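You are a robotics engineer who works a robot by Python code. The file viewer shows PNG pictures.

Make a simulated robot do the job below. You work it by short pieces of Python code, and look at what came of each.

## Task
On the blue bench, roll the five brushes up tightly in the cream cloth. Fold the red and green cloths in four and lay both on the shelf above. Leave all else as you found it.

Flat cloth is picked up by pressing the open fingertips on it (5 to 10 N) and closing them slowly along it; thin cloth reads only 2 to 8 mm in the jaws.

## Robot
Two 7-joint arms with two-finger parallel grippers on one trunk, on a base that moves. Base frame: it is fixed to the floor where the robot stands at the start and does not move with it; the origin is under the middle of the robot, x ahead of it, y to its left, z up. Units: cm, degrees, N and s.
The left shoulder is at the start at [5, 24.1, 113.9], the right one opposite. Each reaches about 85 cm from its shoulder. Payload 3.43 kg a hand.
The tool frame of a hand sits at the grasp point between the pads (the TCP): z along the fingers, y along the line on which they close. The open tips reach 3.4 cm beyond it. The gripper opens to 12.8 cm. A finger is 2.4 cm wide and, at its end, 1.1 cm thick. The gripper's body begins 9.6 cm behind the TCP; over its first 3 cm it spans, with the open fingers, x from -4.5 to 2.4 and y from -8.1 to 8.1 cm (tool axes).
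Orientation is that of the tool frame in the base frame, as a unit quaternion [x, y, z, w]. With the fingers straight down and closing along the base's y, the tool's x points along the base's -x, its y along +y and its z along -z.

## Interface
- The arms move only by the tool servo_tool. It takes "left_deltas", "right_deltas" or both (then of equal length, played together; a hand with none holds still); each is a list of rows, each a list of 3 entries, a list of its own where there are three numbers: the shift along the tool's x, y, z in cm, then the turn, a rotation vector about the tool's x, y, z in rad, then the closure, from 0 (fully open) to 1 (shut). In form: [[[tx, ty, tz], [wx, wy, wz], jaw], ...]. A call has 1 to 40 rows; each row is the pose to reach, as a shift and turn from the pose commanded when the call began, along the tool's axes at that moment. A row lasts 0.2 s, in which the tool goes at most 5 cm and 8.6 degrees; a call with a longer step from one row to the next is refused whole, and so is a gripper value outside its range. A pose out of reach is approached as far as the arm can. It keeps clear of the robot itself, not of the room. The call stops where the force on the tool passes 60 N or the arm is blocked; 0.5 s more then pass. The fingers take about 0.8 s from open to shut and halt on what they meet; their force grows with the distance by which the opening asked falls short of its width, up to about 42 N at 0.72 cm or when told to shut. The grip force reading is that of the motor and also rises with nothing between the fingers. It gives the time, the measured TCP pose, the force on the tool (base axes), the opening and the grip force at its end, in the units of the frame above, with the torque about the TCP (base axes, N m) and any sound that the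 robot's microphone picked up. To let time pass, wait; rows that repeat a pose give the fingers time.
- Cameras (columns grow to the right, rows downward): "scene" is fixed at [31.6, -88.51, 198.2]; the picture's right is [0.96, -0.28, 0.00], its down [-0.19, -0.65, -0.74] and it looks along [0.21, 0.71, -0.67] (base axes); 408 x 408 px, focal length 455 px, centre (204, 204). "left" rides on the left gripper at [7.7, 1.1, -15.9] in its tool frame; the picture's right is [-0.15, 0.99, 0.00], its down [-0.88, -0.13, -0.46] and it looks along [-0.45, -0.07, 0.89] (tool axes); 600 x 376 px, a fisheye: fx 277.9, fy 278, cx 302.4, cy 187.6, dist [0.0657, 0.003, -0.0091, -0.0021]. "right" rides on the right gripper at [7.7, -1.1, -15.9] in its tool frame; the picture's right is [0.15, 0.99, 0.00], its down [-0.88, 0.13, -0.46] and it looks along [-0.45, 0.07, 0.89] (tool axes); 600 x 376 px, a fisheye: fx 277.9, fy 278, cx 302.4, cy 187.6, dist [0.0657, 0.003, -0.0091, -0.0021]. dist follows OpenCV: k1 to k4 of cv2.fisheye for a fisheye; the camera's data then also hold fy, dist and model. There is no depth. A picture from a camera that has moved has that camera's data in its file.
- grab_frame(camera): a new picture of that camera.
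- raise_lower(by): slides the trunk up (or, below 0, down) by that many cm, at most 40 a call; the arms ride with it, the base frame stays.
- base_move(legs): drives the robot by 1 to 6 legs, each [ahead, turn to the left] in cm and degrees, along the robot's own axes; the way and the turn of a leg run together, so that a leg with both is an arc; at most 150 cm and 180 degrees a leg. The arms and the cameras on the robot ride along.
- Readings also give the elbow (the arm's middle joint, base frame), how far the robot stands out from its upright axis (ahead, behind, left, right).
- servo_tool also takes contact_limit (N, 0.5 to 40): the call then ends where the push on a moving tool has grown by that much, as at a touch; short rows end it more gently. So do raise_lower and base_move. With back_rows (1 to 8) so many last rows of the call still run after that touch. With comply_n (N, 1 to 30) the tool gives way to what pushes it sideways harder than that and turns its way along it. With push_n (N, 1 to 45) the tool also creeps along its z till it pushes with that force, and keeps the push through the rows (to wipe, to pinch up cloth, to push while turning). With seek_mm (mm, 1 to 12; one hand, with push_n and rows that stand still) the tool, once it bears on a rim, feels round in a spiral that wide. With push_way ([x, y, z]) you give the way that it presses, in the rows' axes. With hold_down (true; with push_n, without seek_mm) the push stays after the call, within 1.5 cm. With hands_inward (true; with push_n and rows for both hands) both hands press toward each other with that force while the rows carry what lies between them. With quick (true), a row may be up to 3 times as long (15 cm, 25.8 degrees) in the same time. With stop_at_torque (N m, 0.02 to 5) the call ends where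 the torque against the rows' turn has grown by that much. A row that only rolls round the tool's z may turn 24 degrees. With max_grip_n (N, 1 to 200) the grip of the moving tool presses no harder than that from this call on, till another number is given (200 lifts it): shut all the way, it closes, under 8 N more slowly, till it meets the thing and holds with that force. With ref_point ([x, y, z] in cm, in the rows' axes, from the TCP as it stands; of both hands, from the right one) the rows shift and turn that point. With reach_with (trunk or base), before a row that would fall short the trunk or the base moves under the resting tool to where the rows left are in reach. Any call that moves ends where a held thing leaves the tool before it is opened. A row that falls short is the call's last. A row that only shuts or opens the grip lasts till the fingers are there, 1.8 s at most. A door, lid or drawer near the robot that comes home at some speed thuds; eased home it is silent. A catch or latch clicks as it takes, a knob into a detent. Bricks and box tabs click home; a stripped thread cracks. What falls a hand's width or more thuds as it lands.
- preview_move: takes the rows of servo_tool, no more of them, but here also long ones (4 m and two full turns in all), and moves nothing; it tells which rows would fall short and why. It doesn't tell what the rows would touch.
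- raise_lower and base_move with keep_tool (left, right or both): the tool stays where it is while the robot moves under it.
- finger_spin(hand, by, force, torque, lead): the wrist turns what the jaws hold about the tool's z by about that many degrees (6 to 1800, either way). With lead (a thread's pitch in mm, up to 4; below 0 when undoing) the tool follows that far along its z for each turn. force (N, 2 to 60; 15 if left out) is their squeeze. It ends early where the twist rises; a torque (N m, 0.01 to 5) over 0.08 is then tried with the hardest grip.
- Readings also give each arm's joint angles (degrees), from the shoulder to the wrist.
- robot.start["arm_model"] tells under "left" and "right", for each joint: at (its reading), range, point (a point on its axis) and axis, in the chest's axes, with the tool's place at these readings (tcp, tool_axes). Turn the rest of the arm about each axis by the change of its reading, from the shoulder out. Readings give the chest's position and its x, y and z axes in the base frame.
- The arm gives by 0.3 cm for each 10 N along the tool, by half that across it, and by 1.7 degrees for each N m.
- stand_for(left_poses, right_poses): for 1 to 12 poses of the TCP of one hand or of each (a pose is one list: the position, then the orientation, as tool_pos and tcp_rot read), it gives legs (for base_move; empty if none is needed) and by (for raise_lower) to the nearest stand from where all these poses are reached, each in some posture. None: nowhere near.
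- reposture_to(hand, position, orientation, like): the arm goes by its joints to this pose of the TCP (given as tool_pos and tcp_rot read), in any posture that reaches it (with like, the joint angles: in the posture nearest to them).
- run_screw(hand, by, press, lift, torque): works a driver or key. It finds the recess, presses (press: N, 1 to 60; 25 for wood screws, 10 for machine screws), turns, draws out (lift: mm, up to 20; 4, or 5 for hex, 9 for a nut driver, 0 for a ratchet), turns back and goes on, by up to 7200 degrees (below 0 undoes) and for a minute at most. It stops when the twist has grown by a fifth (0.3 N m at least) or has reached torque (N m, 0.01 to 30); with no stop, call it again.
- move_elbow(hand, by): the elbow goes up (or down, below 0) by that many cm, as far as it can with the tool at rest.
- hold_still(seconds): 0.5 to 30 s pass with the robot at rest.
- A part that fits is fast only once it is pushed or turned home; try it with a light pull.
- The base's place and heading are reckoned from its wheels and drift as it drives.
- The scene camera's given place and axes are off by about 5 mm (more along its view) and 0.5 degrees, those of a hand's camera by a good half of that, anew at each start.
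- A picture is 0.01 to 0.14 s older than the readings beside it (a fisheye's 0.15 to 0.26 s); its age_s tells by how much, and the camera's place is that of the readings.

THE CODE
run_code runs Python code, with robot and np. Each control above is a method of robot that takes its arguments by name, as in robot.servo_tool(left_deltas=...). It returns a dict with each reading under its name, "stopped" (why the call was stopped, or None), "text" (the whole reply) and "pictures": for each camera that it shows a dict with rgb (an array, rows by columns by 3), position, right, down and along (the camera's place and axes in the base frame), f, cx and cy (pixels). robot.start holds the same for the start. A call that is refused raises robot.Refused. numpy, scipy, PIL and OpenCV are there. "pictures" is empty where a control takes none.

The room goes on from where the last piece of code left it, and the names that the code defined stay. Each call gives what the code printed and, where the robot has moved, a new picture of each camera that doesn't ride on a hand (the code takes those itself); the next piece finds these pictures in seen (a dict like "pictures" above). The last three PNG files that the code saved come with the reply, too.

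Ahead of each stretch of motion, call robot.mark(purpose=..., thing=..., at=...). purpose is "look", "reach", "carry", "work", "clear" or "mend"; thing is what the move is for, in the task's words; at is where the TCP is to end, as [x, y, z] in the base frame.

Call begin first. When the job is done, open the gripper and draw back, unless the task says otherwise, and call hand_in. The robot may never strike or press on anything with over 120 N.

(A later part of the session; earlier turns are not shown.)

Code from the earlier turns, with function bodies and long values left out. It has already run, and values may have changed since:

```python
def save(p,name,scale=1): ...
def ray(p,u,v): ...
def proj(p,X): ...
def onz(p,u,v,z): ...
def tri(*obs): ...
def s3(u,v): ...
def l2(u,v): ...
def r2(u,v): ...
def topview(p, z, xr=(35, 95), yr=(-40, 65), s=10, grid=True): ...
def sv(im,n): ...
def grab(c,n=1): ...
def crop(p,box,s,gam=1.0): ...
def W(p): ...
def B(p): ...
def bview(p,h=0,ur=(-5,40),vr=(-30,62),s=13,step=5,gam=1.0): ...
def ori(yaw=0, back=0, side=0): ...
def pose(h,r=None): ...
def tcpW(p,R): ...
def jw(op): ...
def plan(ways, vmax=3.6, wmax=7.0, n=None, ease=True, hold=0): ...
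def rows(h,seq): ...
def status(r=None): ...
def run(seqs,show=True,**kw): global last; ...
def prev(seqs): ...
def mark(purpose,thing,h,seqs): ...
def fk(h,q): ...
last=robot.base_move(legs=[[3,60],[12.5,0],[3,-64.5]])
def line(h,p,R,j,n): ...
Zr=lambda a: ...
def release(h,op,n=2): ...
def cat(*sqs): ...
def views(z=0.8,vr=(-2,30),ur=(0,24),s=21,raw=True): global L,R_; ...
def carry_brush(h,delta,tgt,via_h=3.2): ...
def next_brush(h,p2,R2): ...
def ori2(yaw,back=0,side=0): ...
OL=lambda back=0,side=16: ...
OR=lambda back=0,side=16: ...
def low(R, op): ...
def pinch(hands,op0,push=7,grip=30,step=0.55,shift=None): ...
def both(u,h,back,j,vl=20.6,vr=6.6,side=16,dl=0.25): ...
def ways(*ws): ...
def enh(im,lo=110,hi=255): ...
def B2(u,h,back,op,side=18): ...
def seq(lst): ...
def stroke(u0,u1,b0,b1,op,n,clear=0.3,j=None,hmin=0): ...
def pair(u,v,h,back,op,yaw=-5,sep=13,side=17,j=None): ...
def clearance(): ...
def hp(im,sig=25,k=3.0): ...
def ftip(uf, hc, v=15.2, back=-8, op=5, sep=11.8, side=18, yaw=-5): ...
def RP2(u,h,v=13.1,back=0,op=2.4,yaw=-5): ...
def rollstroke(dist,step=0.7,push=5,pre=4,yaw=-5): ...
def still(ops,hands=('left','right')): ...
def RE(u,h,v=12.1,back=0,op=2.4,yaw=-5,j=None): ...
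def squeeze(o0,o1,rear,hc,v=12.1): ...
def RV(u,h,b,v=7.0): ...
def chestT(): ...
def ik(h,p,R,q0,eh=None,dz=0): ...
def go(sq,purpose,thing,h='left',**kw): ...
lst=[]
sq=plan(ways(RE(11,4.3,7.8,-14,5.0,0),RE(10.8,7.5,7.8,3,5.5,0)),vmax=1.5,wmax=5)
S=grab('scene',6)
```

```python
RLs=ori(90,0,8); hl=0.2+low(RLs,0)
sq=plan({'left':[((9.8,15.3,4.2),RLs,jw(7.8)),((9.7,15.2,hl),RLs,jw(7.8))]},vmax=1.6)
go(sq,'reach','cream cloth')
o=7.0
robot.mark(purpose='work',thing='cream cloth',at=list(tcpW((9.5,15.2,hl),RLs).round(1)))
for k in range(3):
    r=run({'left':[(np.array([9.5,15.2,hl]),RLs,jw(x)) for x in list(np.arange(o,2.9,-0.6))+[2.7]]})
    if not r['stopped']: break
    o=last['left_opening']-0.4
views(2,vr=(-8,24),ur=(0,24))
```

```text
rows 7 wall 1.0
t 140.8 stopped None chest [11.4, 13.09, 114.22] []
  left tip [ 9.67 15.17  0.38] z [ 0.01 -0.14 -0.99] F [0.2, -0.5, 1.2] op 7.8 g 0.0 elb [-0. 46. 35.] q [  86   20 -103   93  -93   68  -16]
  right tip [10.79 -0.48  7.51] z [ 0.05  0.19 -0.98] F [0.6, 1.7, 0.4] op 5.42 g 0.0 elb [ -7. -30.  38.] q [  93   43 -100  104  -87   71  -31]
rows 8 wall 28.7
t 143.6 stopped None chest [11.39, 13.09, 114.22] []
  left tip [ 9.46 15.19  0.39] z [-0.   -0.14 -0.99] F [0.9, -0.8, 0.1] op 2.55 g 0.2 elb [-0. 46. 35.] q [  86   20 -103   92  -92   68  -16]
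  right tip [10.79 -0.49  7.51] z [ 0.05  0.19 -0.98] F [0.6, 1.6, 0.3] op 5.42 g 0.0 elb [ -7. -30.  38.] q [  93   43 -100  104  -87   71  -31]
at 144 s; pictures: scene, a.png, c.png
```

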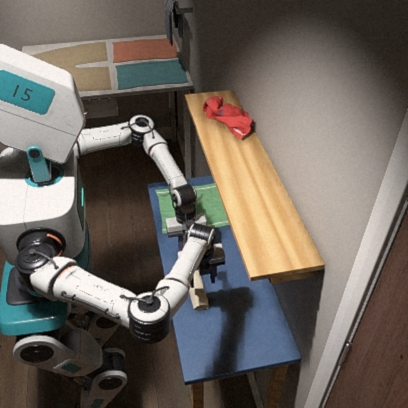

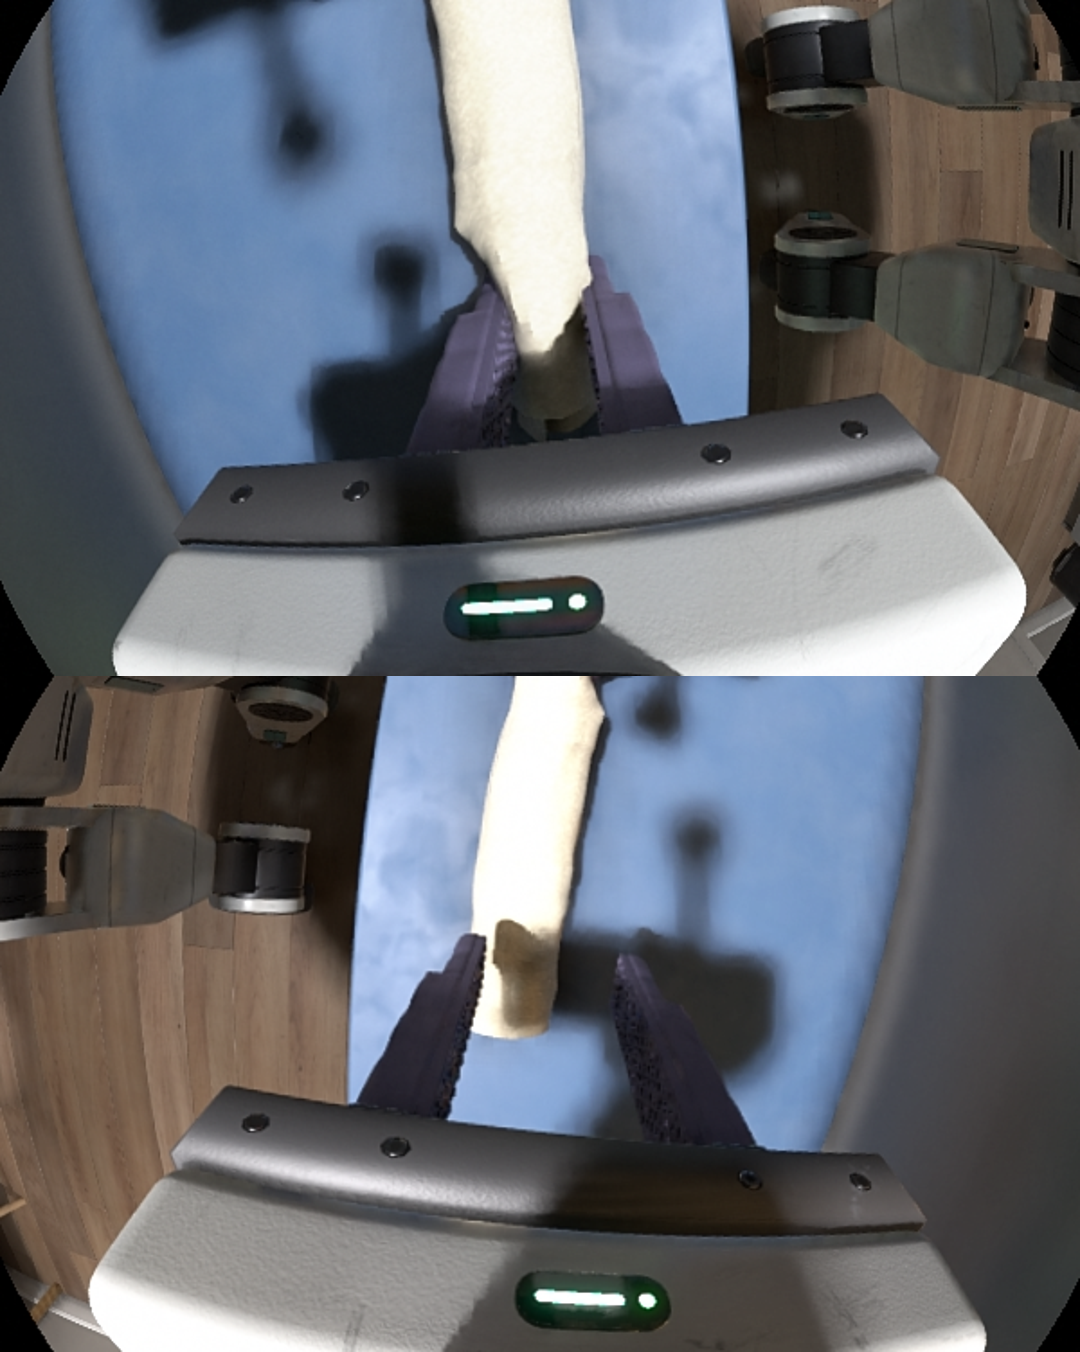

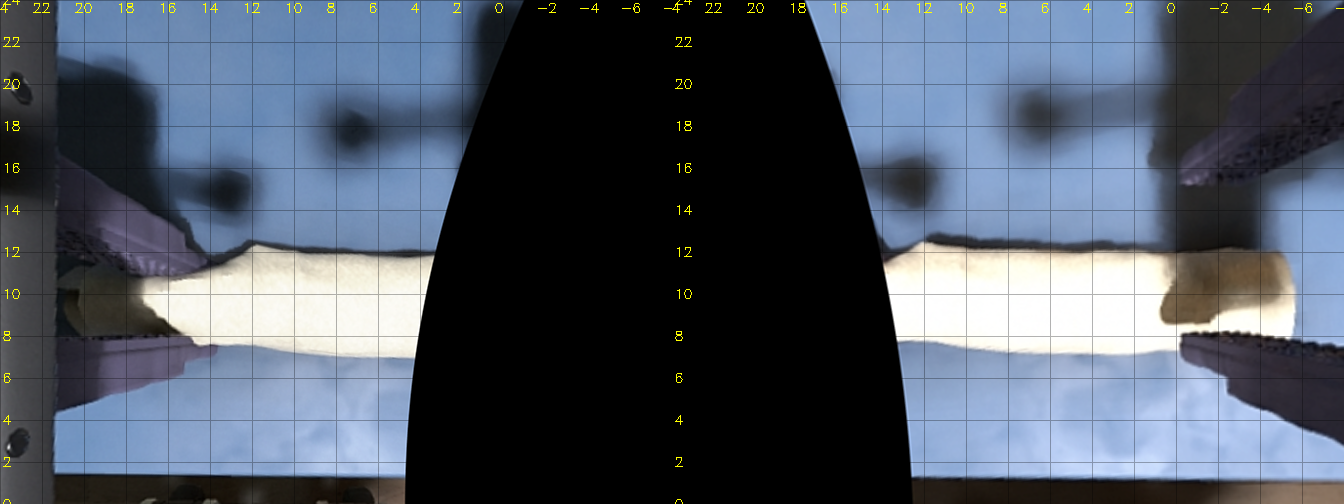

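```python
robot.mark(purpose='clear',thing='cream cloth',at=list(tcpW((9.6,16,7.5),RLs).round(1)))
run({'left':[(np.array([9.5,15.2,hl+0.1]),RLs,jw(x)) for x in (3.6,5.0)]},show=False)
sq=plan({'left':[((9.5,15.4,4),RLs,jw(6)),((9.6,17.5,7.5),ori(90,0,12),jw(6))]},vmax=2.0); run(sq)
views(2,vr=(-8,24),ur=(0,24))
S=grab('scene',6); sv(crop(S,(150,230,240,320),11,0.7),'b.png')
```

```text
rows 6 wall 10.9
t 146.0 stopped None chest [11.4, 13.08, 114.22] []
  left tip [ 9.65 17.43  7.52] z [ 0.   -0.21 -0.98] F [0.5, -0.6, -1.0] op 6.05 g 0.0 elb [-2. 51. 38.] q [ 91  29 -97 100 -86  72 -19]
  right tip [10.79 -0.5   7.51] z [ 0.05  0.19 -0.98] F [0.4, 1.6, 0.4] op 5.42 g 0.0 elb [ -7. -30.  38.] q [  93   43 -100  104  -87   71  -31]
at 146 s; pictures: scene, a.png, c.png, b.png
```

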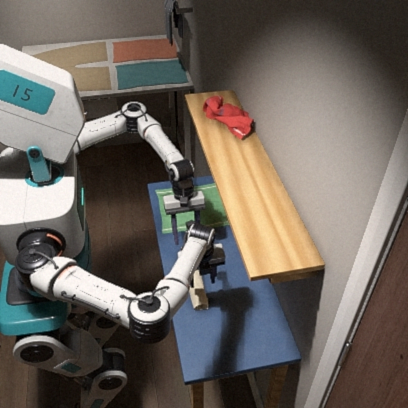

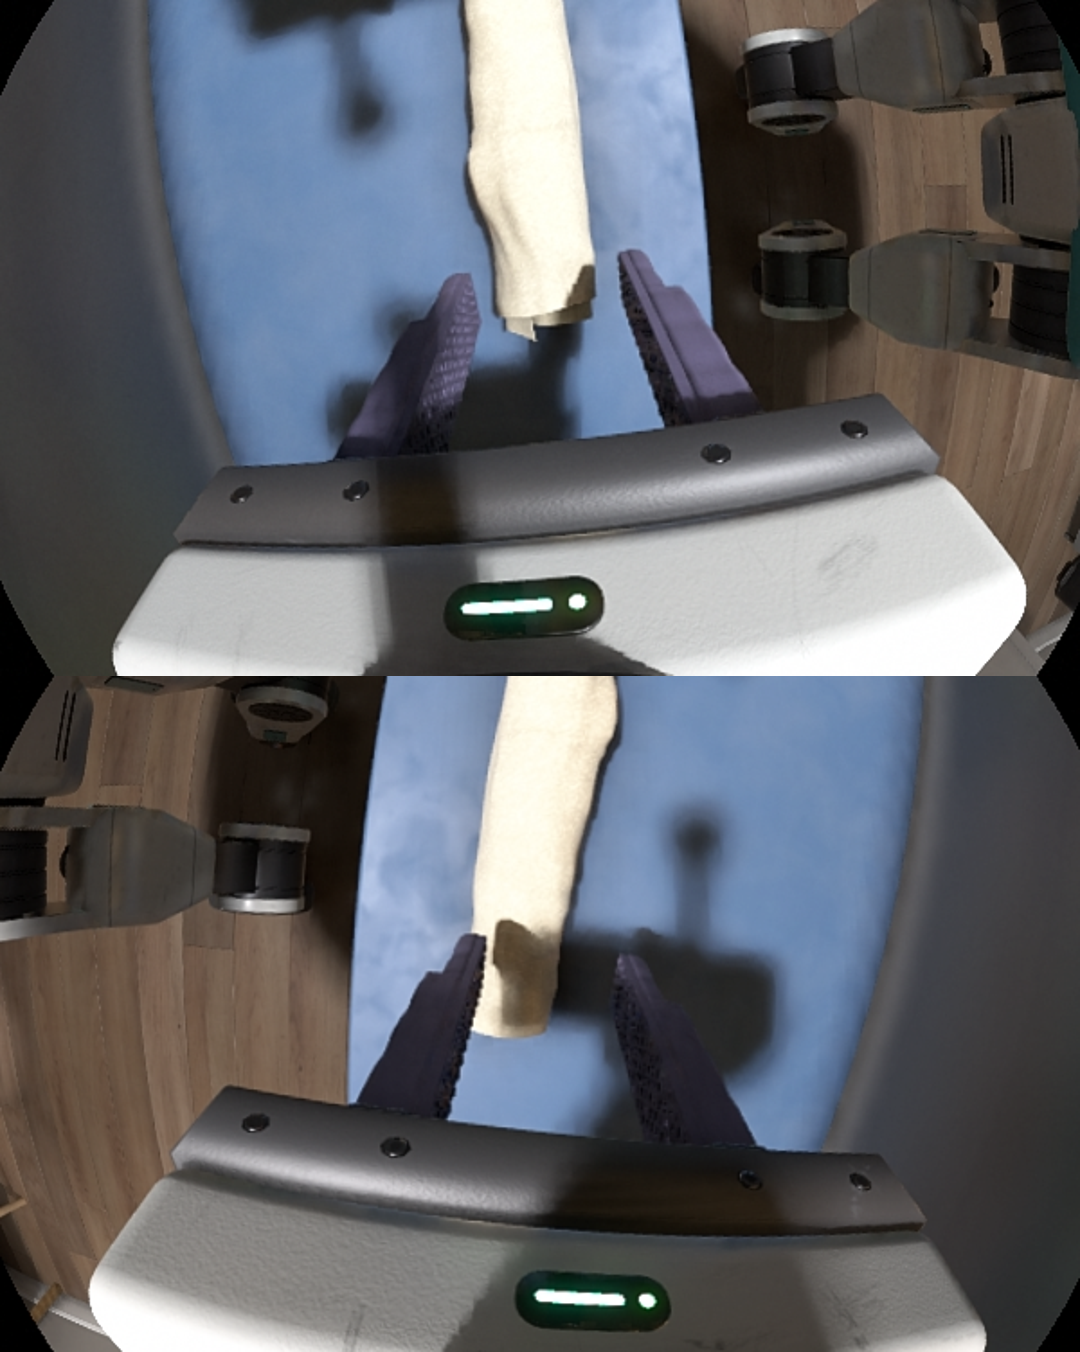

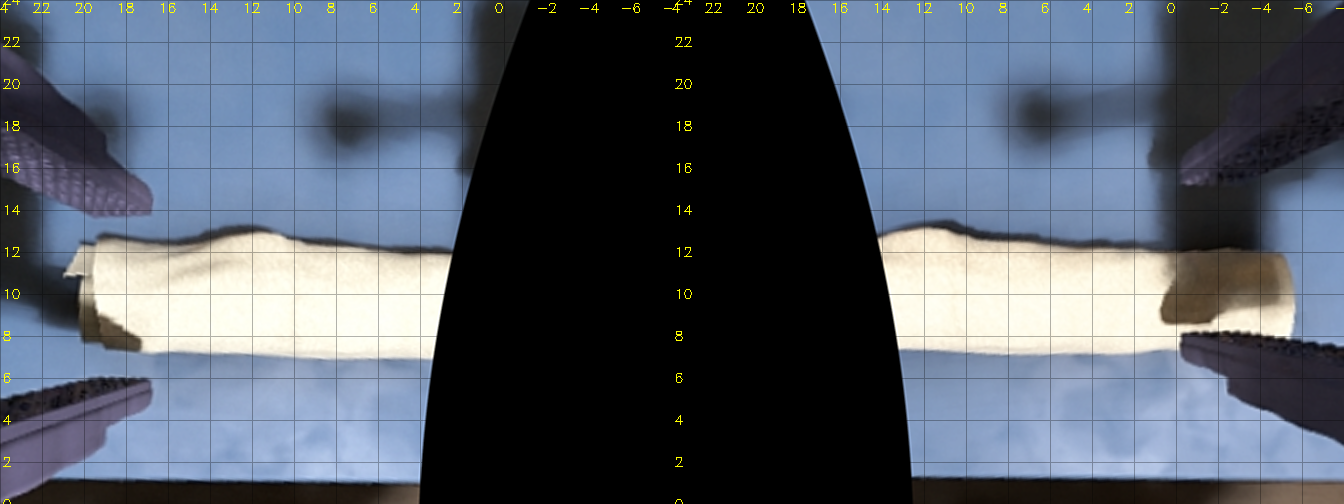

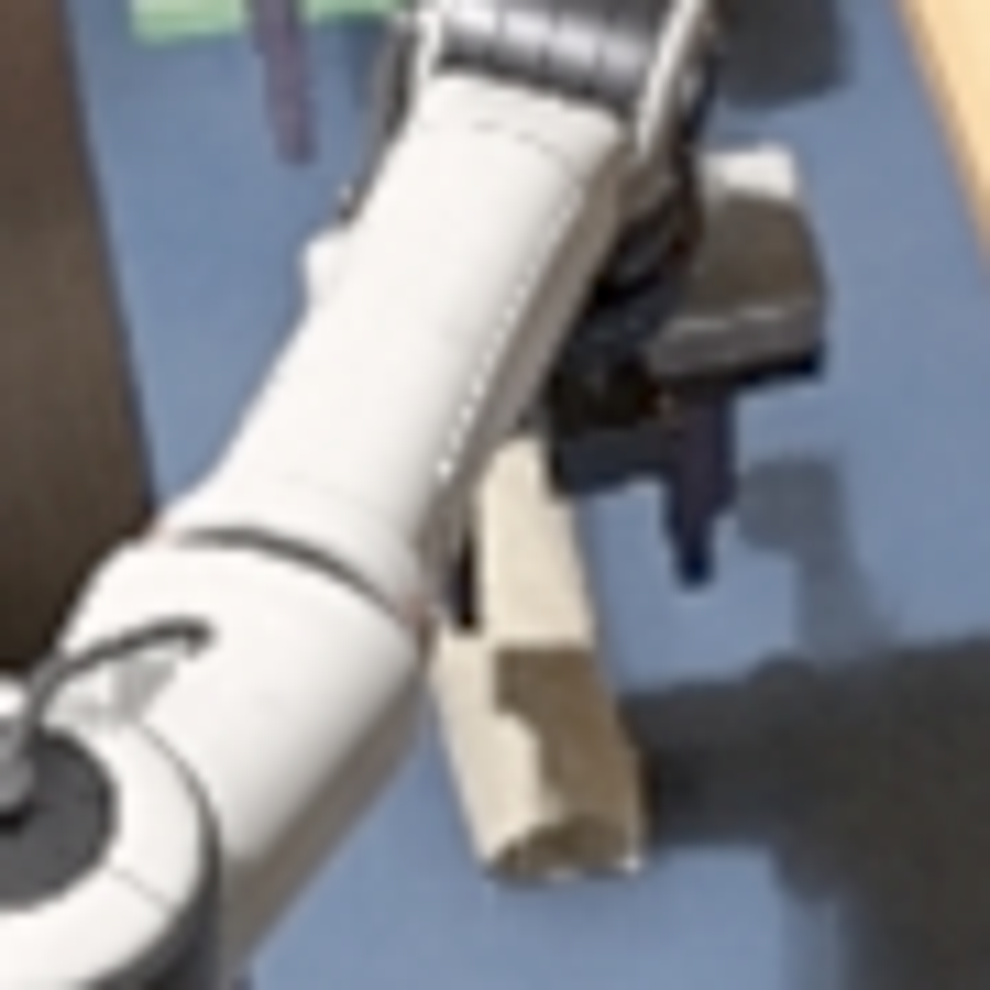

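```python
def RM(u,h,op,v=7.0): return pair(u,v,h,0,op,0,10.4,21)
hl=0.22+low(ori(90,0,21),0)
sq=plan(ways(RM(9.9,4.5,7.8),RM(9.9,hl,7.8)),vmax=1.8)
if go(sq,'reach','cream cloth'):
    robot.mark(purpose='work',thing='cream cloth',at=list(tcpW(*RM(9.5,hl,3)['left'][:2]).round(1)))
    o=6.8
    for k in range(3):
        r=run(seq([RM(9.5,hl,x) for x in list(np.arange(o,3.0,-0.6))+[2.7]*5]))
        if not r['stopped']: break
        o=max(last['left_opening'],last['right_opening'])-0.4
views(2,vr=(-8,24),ur=(0,24))
```

```text
rows 8 wall 1.3
t 147.9 stopped None chest [11.4, 13.09, 114.24] []
  left tip [ 9.86 12.23  0.62] z [-0.   -0.36 -0.93] F [0.0, -0.6, 2.9] op 7.91 g 0.0 elb [-1. 49. 33.] q [ 81  25 -99  94 -91  58 -22]
  right tip [9.96 1.91 0.64] z [ 0.    0.36 -0.93] F [0.8, 0.9, -0.2] op 7.84 g 0.0 elb [ -8. -31.  33.] q [  82   44 -100  100  -85   59  -39]
rows 12 wall 75.6
t 156.0 stopped None chest [11.39, 13.09, 114.24] []
  left tip [ 9.5  12.2   0.71] z [-0.   -0.36 -0.93] F [0.7, -1.2, 2.1] op 2.55 g 1.6 elb [-1. 49. 33.] q [ 81  26 -99  95 -91  58 -21]
  right tip [9.47 1.74 0.69] z [-0.    0.36 -0.93] F [1.4, 1.4, -0.8] op 2.59 g 0.7 elb [ -8. -31.  33.] q [  82   45 -100  101  -86   59  -39]
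at 156 s; pictures: scene, a.png, c.png
```

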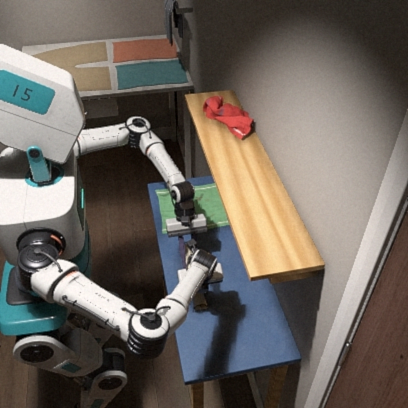

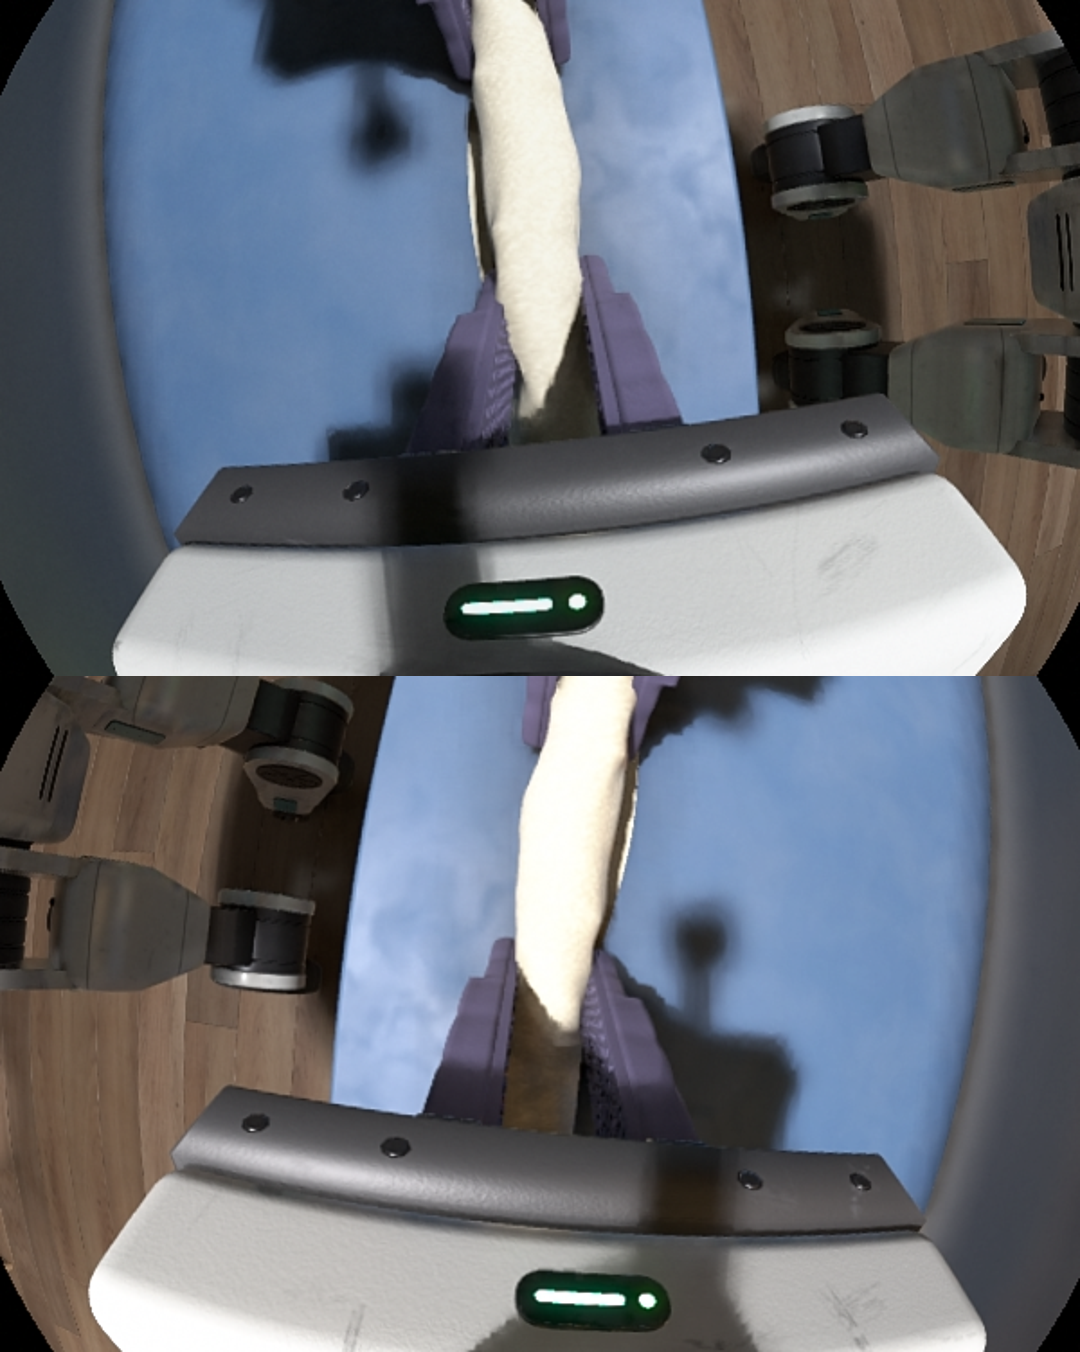

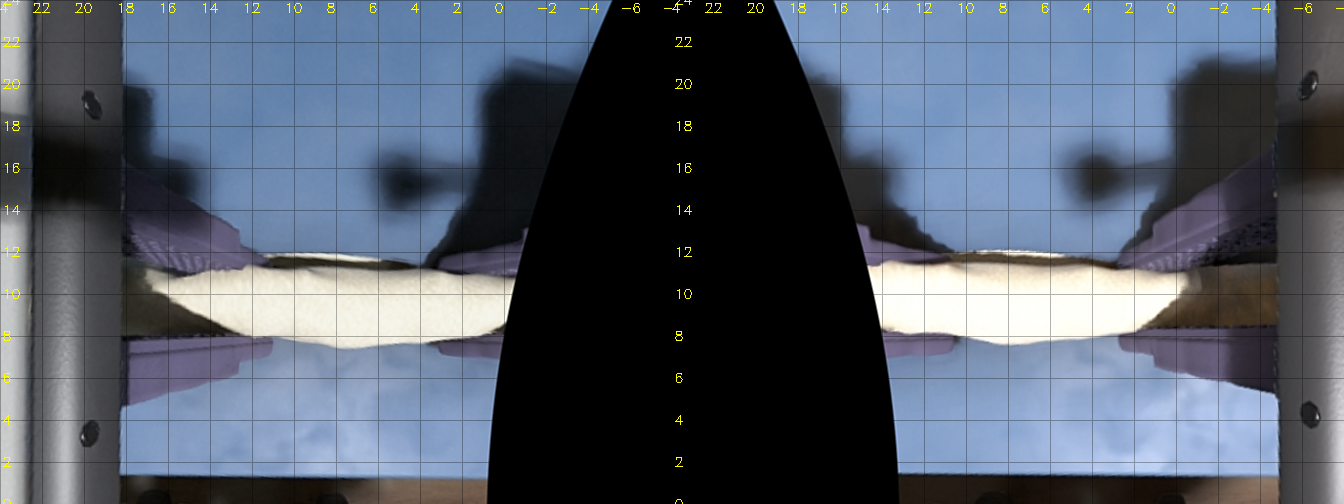

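```python
robot.mark(purpose='clear',thing='cream cloth',at=list(tcpW(*RM(9.5,7.5,3)['left'][:2]).round(1)))
run(seq([RM(9.5,hl+0.15,x) for x in (3.5,4.6)]),show=False)
sq=plan(ways(RM(9.5,4.5,5.6),pair(9.5,8.5,8,0,5.6,0,13,17)),vmax=2.0); run(sq)
views(2,vr=(-8,24),ur=(0,24))
S=grab('scene',6); sv(crop(S,(150,230,240,320),11,0.7),'b.png')
```

```text
rows 7 wall 9.8
t 158.6 stopped None chest [11.4, 13.09, 114.17] []
  left tip [ 9.46 14.96  8.01] z [-0.   -0.3  -0.95] F [-0.7, -0.2, -1.2] op 5.56 g 0.0 elb [-2. 51. 37.] q [ 90  29 -96 100 -85  68 -20]
  right tip [9.49 1.96 7.96] z [ 0.    0.29 -0.96] F [-0.2, 1.0, -1.6] op 5.49 g 0.1 elb [ -7. -31.  37.] q [ 91  44 -98 104 -82  69 -32]
at 159 s; pictures: scene, a.png, c.png, b.png
```

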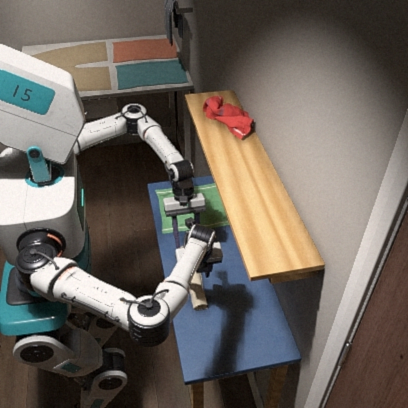

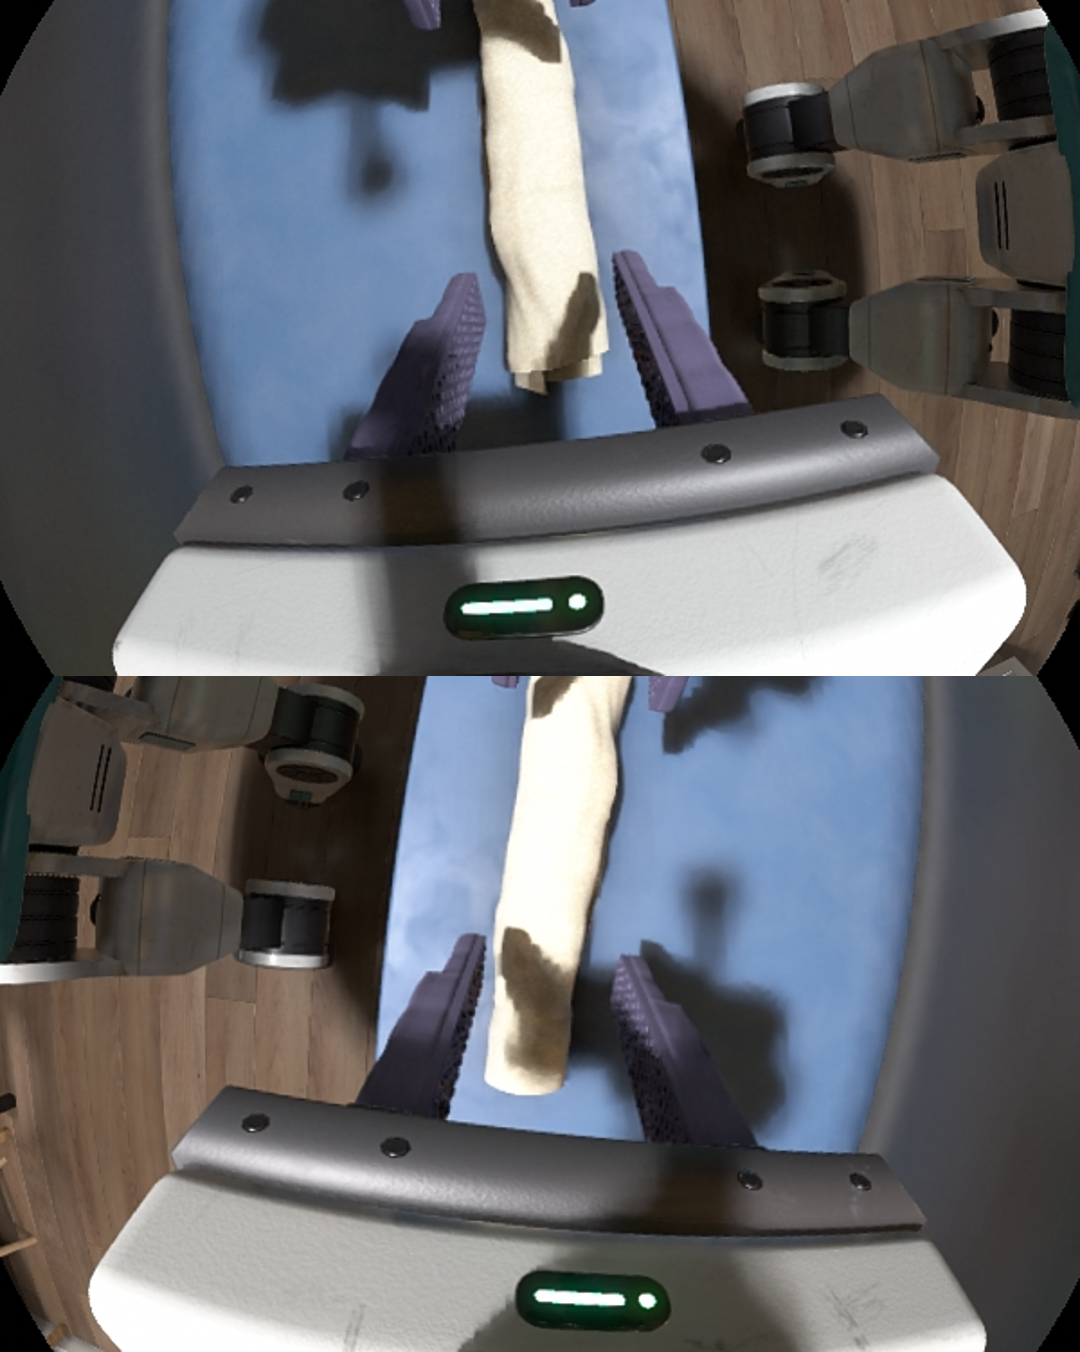

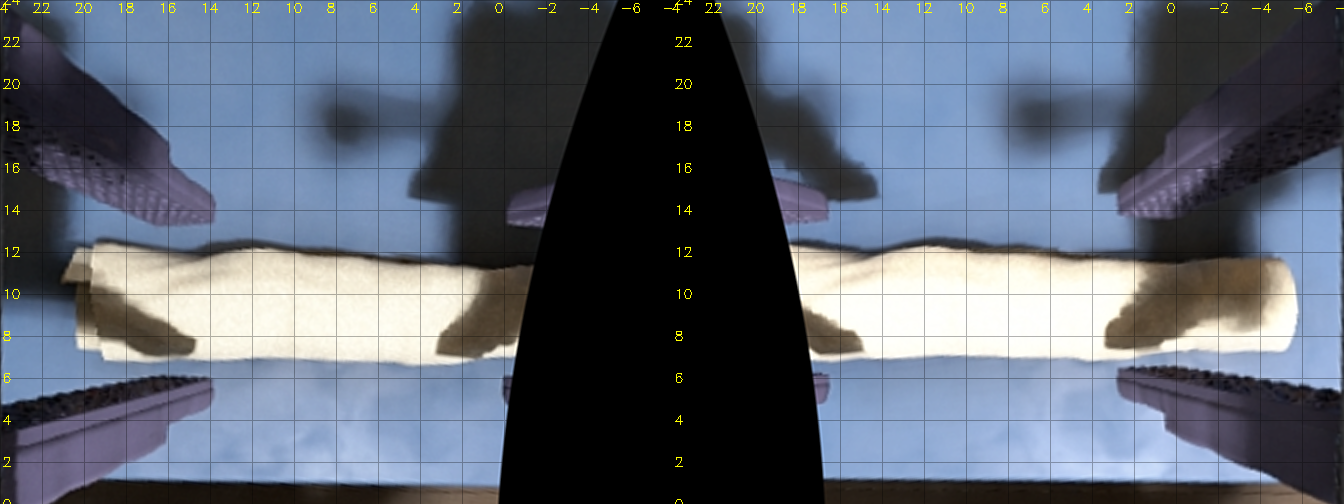

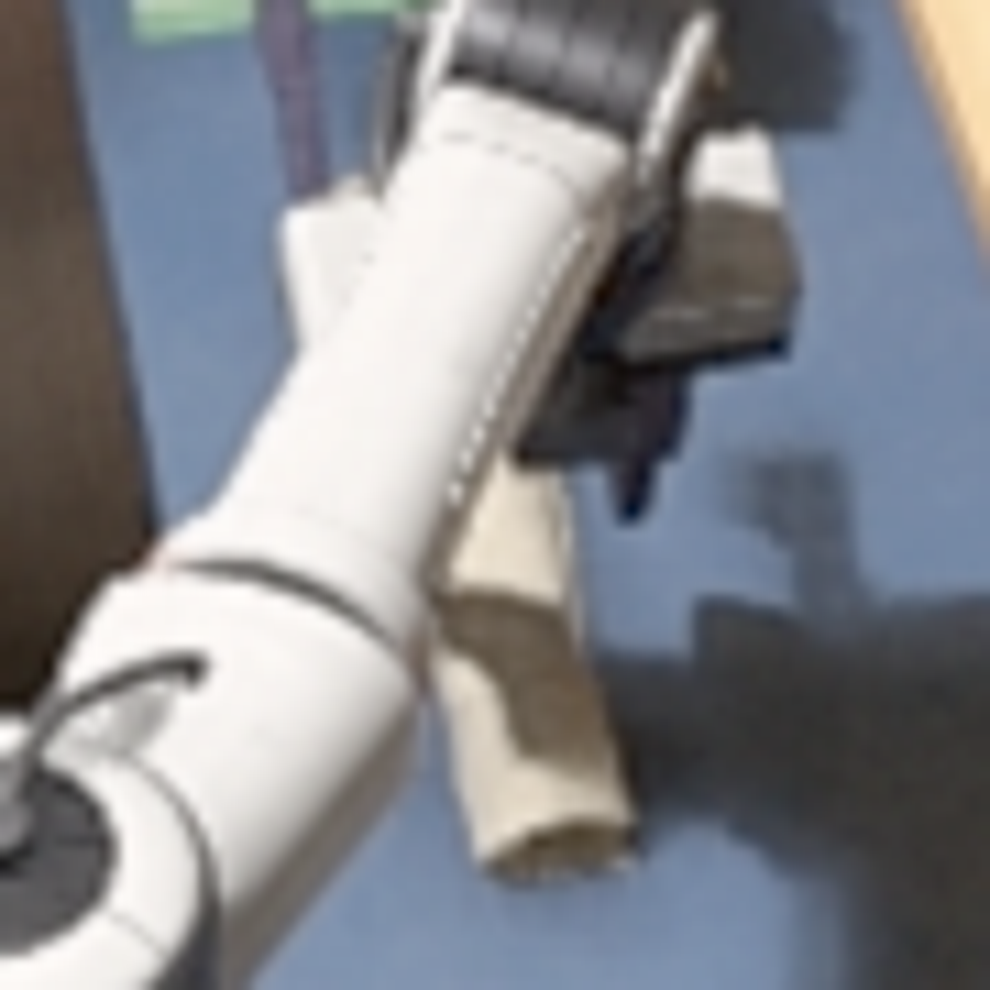

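```python
robot.mark(purpose='reach',thing='green cloth',at=list(W([9.5,39,11]).round(1)))
last=robot.base_move(legs=[[-14,-55],[-14,55],[14,55],[14,-54.2]])
print(last['text']); status(); print(B(last['chest position']))
views(0.15,vr=(15,62),ur=(-3,36),s=14)
```

```text
t: 168.8
left_tool_pos: [58.45, 36.52, 88.25]
left_tcp_rot: [-0.675, 0.723, -0.102, -0.108]
left_wrist_force: [1.9, -1.4, 1.6]
left_torque: [0.31, -0.01, -0.22]
left_opening: 5.56
left_grip_force: 0.2
left_joint angles: [89.6, 28.7, -95.6, 99.6, -85.6, 68.2, -19.9]
left_elbow: [49.5, 71.8, 113.8]
right_tool_pos: [57.5, 21.54, 88.27]
right_tcp_rot: [0.722, 0.676, 0.108, -0.1]
right_wrist_force: [-0.2, 0.5, -0.2]
right_torque: [-0.08, -0.18, 0.16]
right_opening: 5.49
right_grip_force: 0.0
right_joint angles: [91.2, 43.8, -97.6, 104.4, -81.9, 68.7, -32.2]
right_elbow: [38.8, -9.0, 114.4]
trunk travel left (down, up): [-31.3, 8.8]
robot x, y, heading: [13.23, 37.47, -4.7]
stands out: [52.0, 28.0, 43.0, 50.0]
chest position: [13.52, 37.29, 114.17]
chest axes: [[0.997, -0.0775, 0.0002], [0.0775, 0.997, -0.0003], [-0.0002, 0.0003, 1.0]]
t 168.8 stopped None chest [13.52, 37.29, 114.17] []
  left tip [ 9.67 39.99  7.95] z [ 0.   -0.29 -0.96] F [1.9, -1.4, 1.6] op 5.56 g 0.2 elb [-2. 75. 37.] q [ 90  29 -96 100 -86  68 -20]
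  right tip [ 9.88 26.97  7.97] z [-0.    0.29 -0.96] F [-0.2, 0.5, -0.2] op 5.49 g 0.0 elb [-6. -6. 37.] q [ 91  44 -98 104 -82  69 -32]
[-35.2   38.24  37.12]
at 169 s; pictures: scene, a.png, c.png
```

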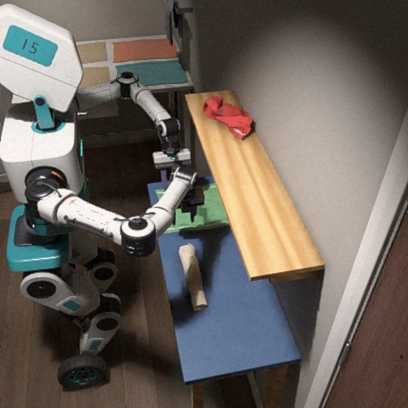

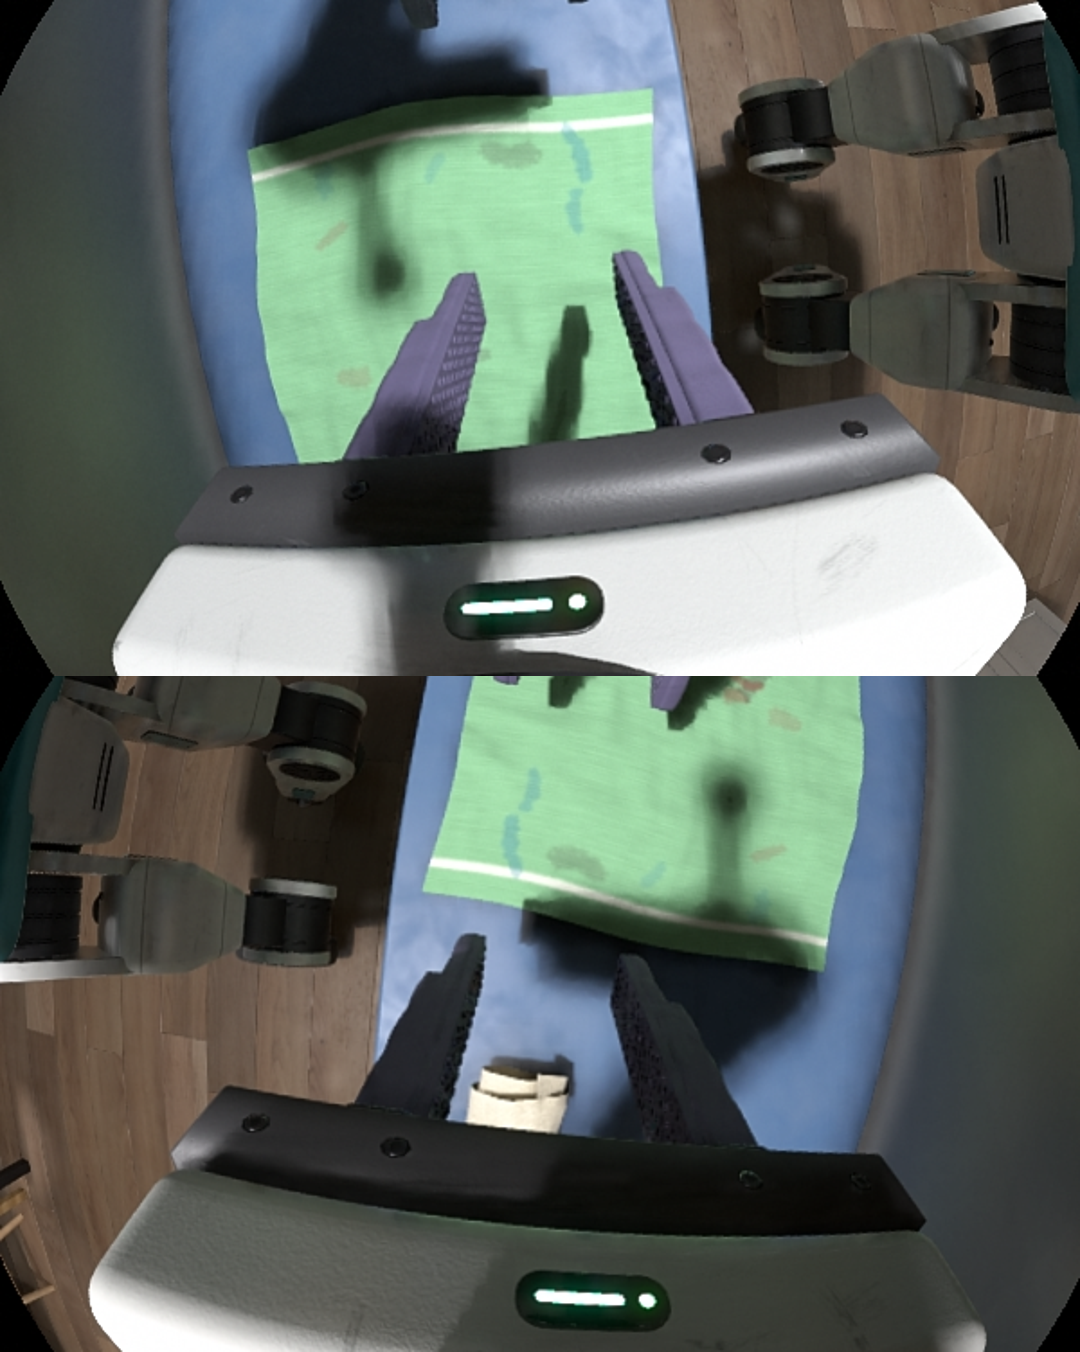

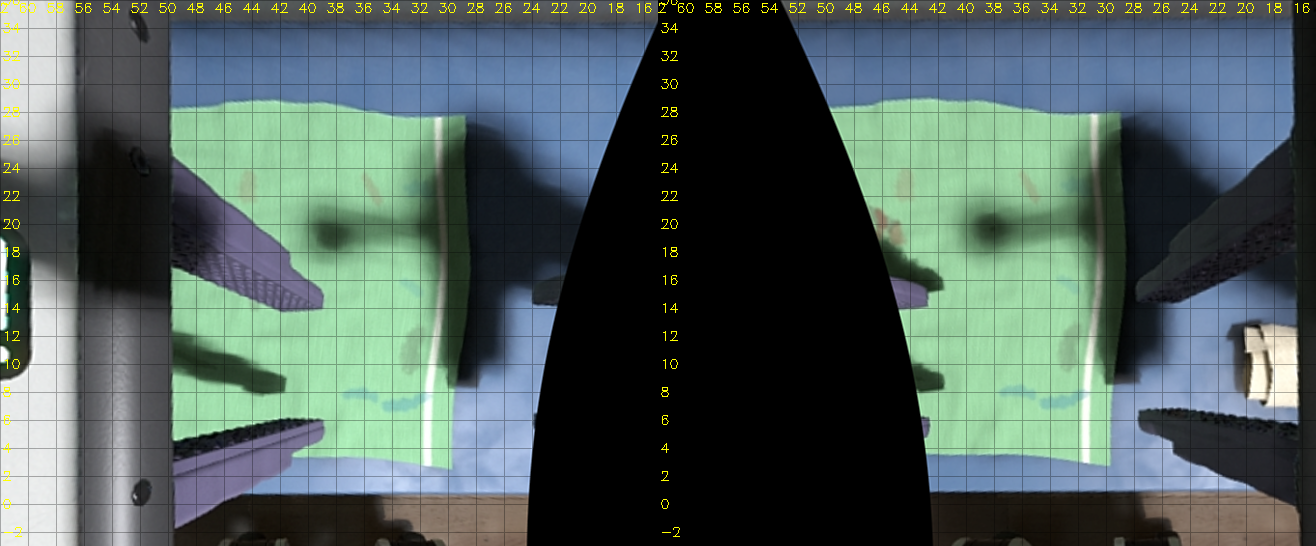

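```python
hh=low(ori(90,0,17),3.2)+0.25
sq=plan(ways(pair(15.5,41.0,3,0,3.2,-2),pair(15.85,41.5,hh,0,3.2,-2)),vmax=2.5)
go(sq,'reach','green cloth')
views(0.15,vr=(24,60),ur=(-1,33),s=18)
# reach check of the lay-down
for (u,h_,b) in ((20,14,30),(21,13,33),(14,7,35),(8,1.6,36)):
    for h in ('left','right'):
        p,R,_=pair(u,41.5,h_,b,0,-2)[h]; q,e,el,w=ik(h,p,R,last[h+'_joint angles']); print(h,(u,h_,b),q.round(0),round(e,2),el.round(0),w.round(0))
```

```text
rows 8 wall 1.5
t 170.8 stopped None chest [13.56, 37.27, 114.17] []
  left tip [16.12 48.    0.56] z [-0.01 -0.29 -0.96] F [0.4, -0.1, 2.3] op 3.18 g 0.0 elb [-3. 77. 33.] q [ 81  33 -96  83 -84  66 -44]
  right tip [15.64 35.    0.56] z [ 0.01  0.29 -0.96] F [-0.3, 0.3, 0.1] op 3.18 g 0.0 elb [-1.  3. 33.] q [ 83  24 -99  82 -86  63 -32]
left (20, 14, 30) [  89.   45.  -90.  110. -111.   61.  -26.] 0.0 [-7. 83. 37.] [ 8. 56. 36.]
right (20, 14, 30) [  93.   33.  -94.  108. -115.   64.  -10.] 0.0 [-3. -1. 38.] [ 7. 28. 36.]
left (21, 13, 33) [  86.   45.  -90.  110. -116.   59.  -25.] 0.0 [-7. 83. 36.] [ 7. 56. 35.]
right (21, 13, 33) [  90.   33.  -94.  108. -122.   63.   -9.] 0.0 [-3. -1. 37.] [ 6. 28. 35.]
left (14, 7, 35) [  72.   50.  -89.  125. -137.   61.  -13.] 0.0 [-10.  85.  31.] [-0. 56. 28.]
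right (14, 7, 35) [  77.   35.  -95.  122. -141.   69.    3.] 0.0 [-4. -2. 31.] [-1. 28. 28.]
left (8, 1.6, 36) [  59.   52.  -90.  132. -156.   63.   -6.] 0.0 [-13.  86.  26.] [-7. 56. 22.]
right (8, 1.6, 36) [  65.   35.  -98.  129. -158.   74.    9.] 0.0 [-6. -2. 26.] [-8. 28. 22.]
at 171 s; pictures: scene, a.png, c.png
```

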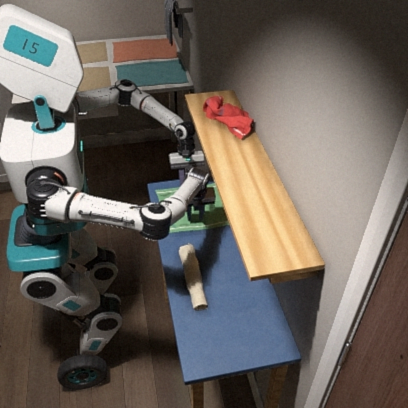

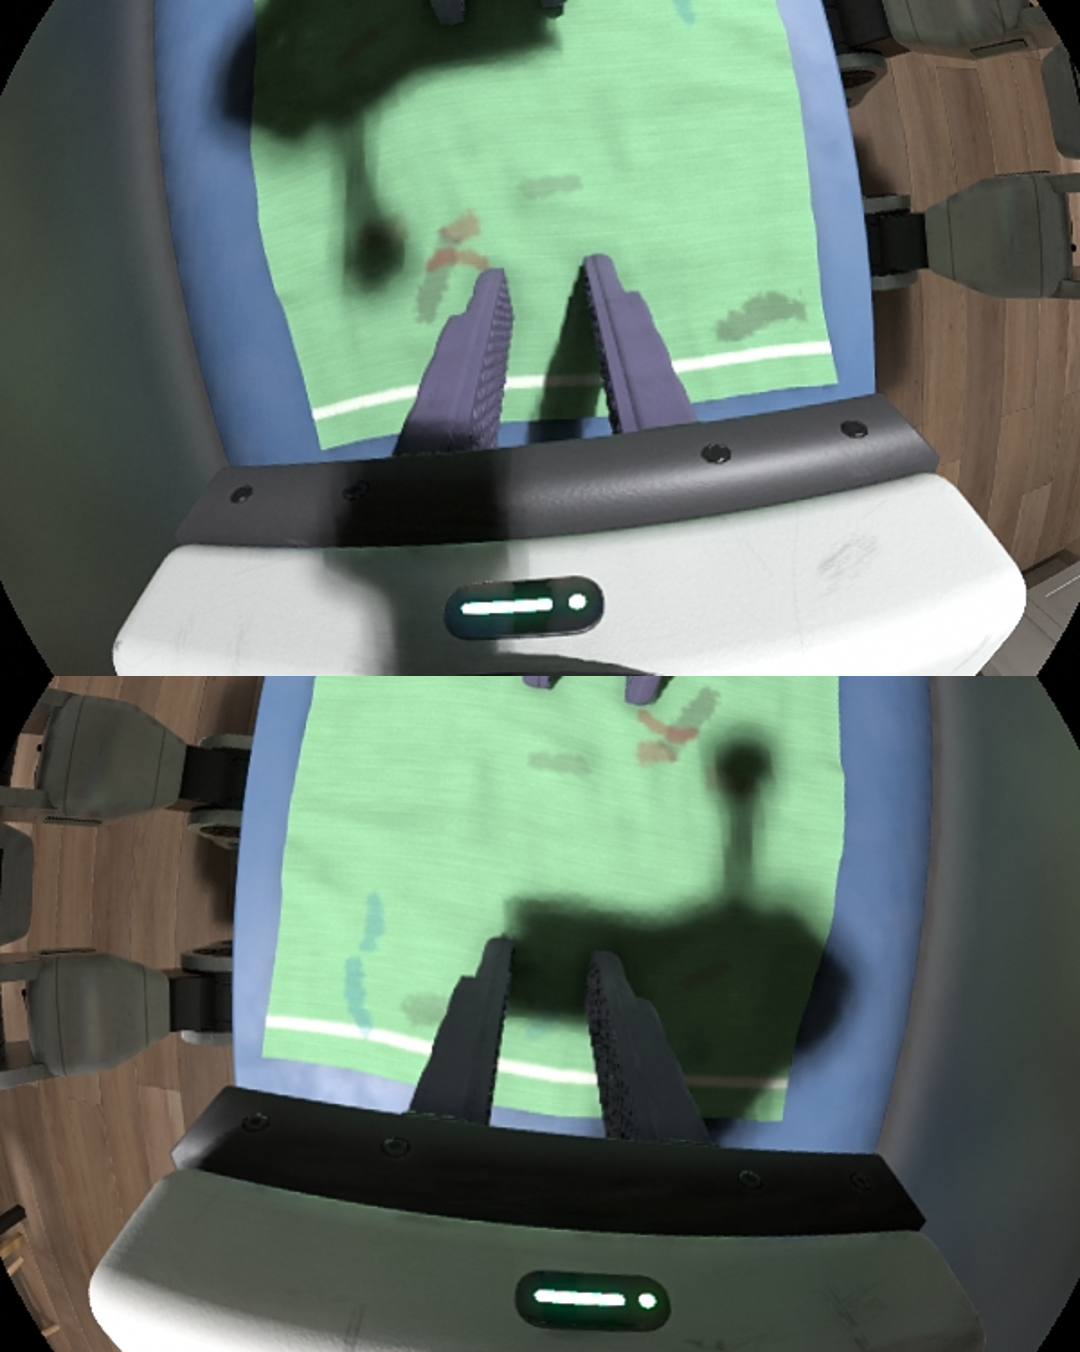

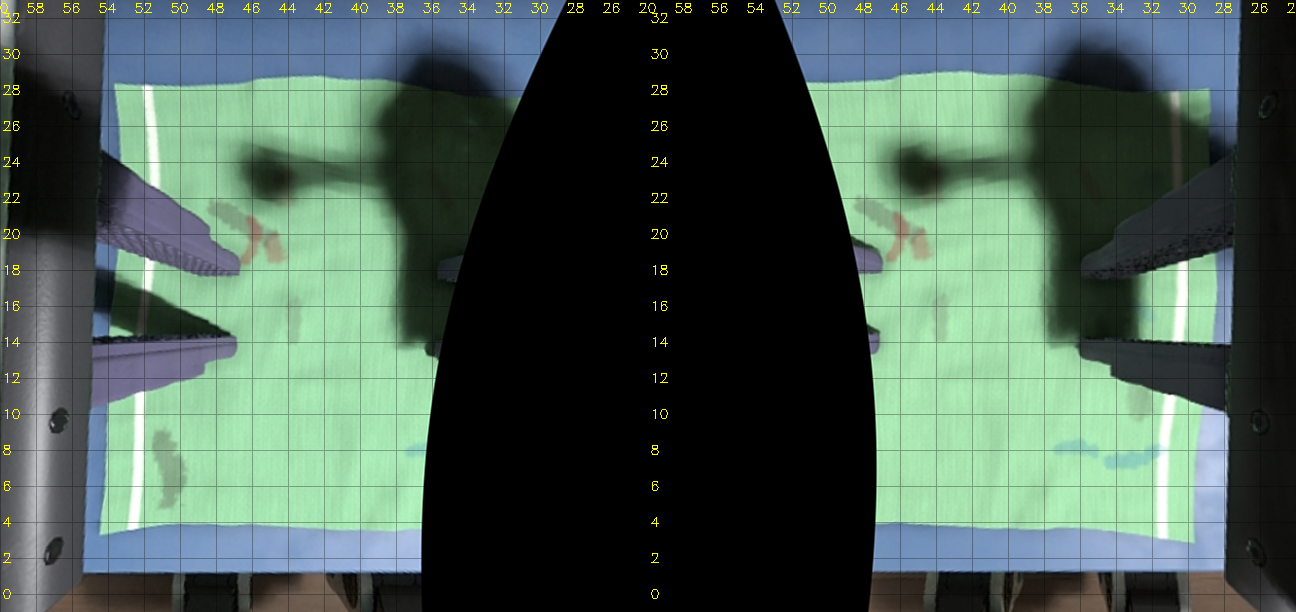

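```python
robot.mark(purpose='work',thing='green cloth',at=list(tcpW(*pose('left')).round(1)))
r=pinch(['left','right'],3.2,push=6)
G=lambda u,h,b,op=0,v=41.5,sep=13.1: pair(u,v,h,b,op,-2,sep)
if min(last['left_opening'],last['right_opening'])>0.1:
    sq=plan(ways(G(16,3.5,12),G(17.5,9,24),G(20.5,14.2,31)),vmax=2.0,wmax=5)
    go(sq,'work','green cloth')
views(0.15,vr=(24,60),ur=(-1,33),s=18)
S=grab('scene',6); sv(crop(S,(140,160,240,260),10,0.7),'b.png')
```

```text
rows 9 wall 8.6
t 175.0 stopped None chest [13.46, 37.28, 114.17] []
  left tip [16.11 47.91  0.51] z [-0.01 -0.3  -0.95] F [0.2, 1.3, 6.9] op 0.21 g 25.9 elb [-4. 78. 33.] q [ 81  33 -96  83 -84  65 -45]
  right tip [15.68 35.03  0.47] z [ 0.01  0.3  -0.95] F [-0.8, 0.7, 5.9] op 0.21 g 25.1 elb [-1.  3. 33.] q [ 82  24 -99  82 -86  62 -32]
rows 10 wall 7.5
t 177.4 stopped None chest [13.56, 37.26, 113.85] []
  left tip [20.84 47.95 13.92] z [ 0.48 -0.31 -0.82] F [-0.9, -2.1, -2.2] op 0.21 g 25.7 elb [-7. 83. 38.] q [  93   44  -95  109 -110   58  -25]
  right tip [20.25 34.96 13.82] z [ 0.5   0.27 -0.82] F [-0.1, 2.2, -1.5] op 0.21 g 25.5 elb [-3. -0. 40.] q [  97   32 -100  108 -114   60   -8]
at 179 s; pictures: scene, a.png, c.png, b.png
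```

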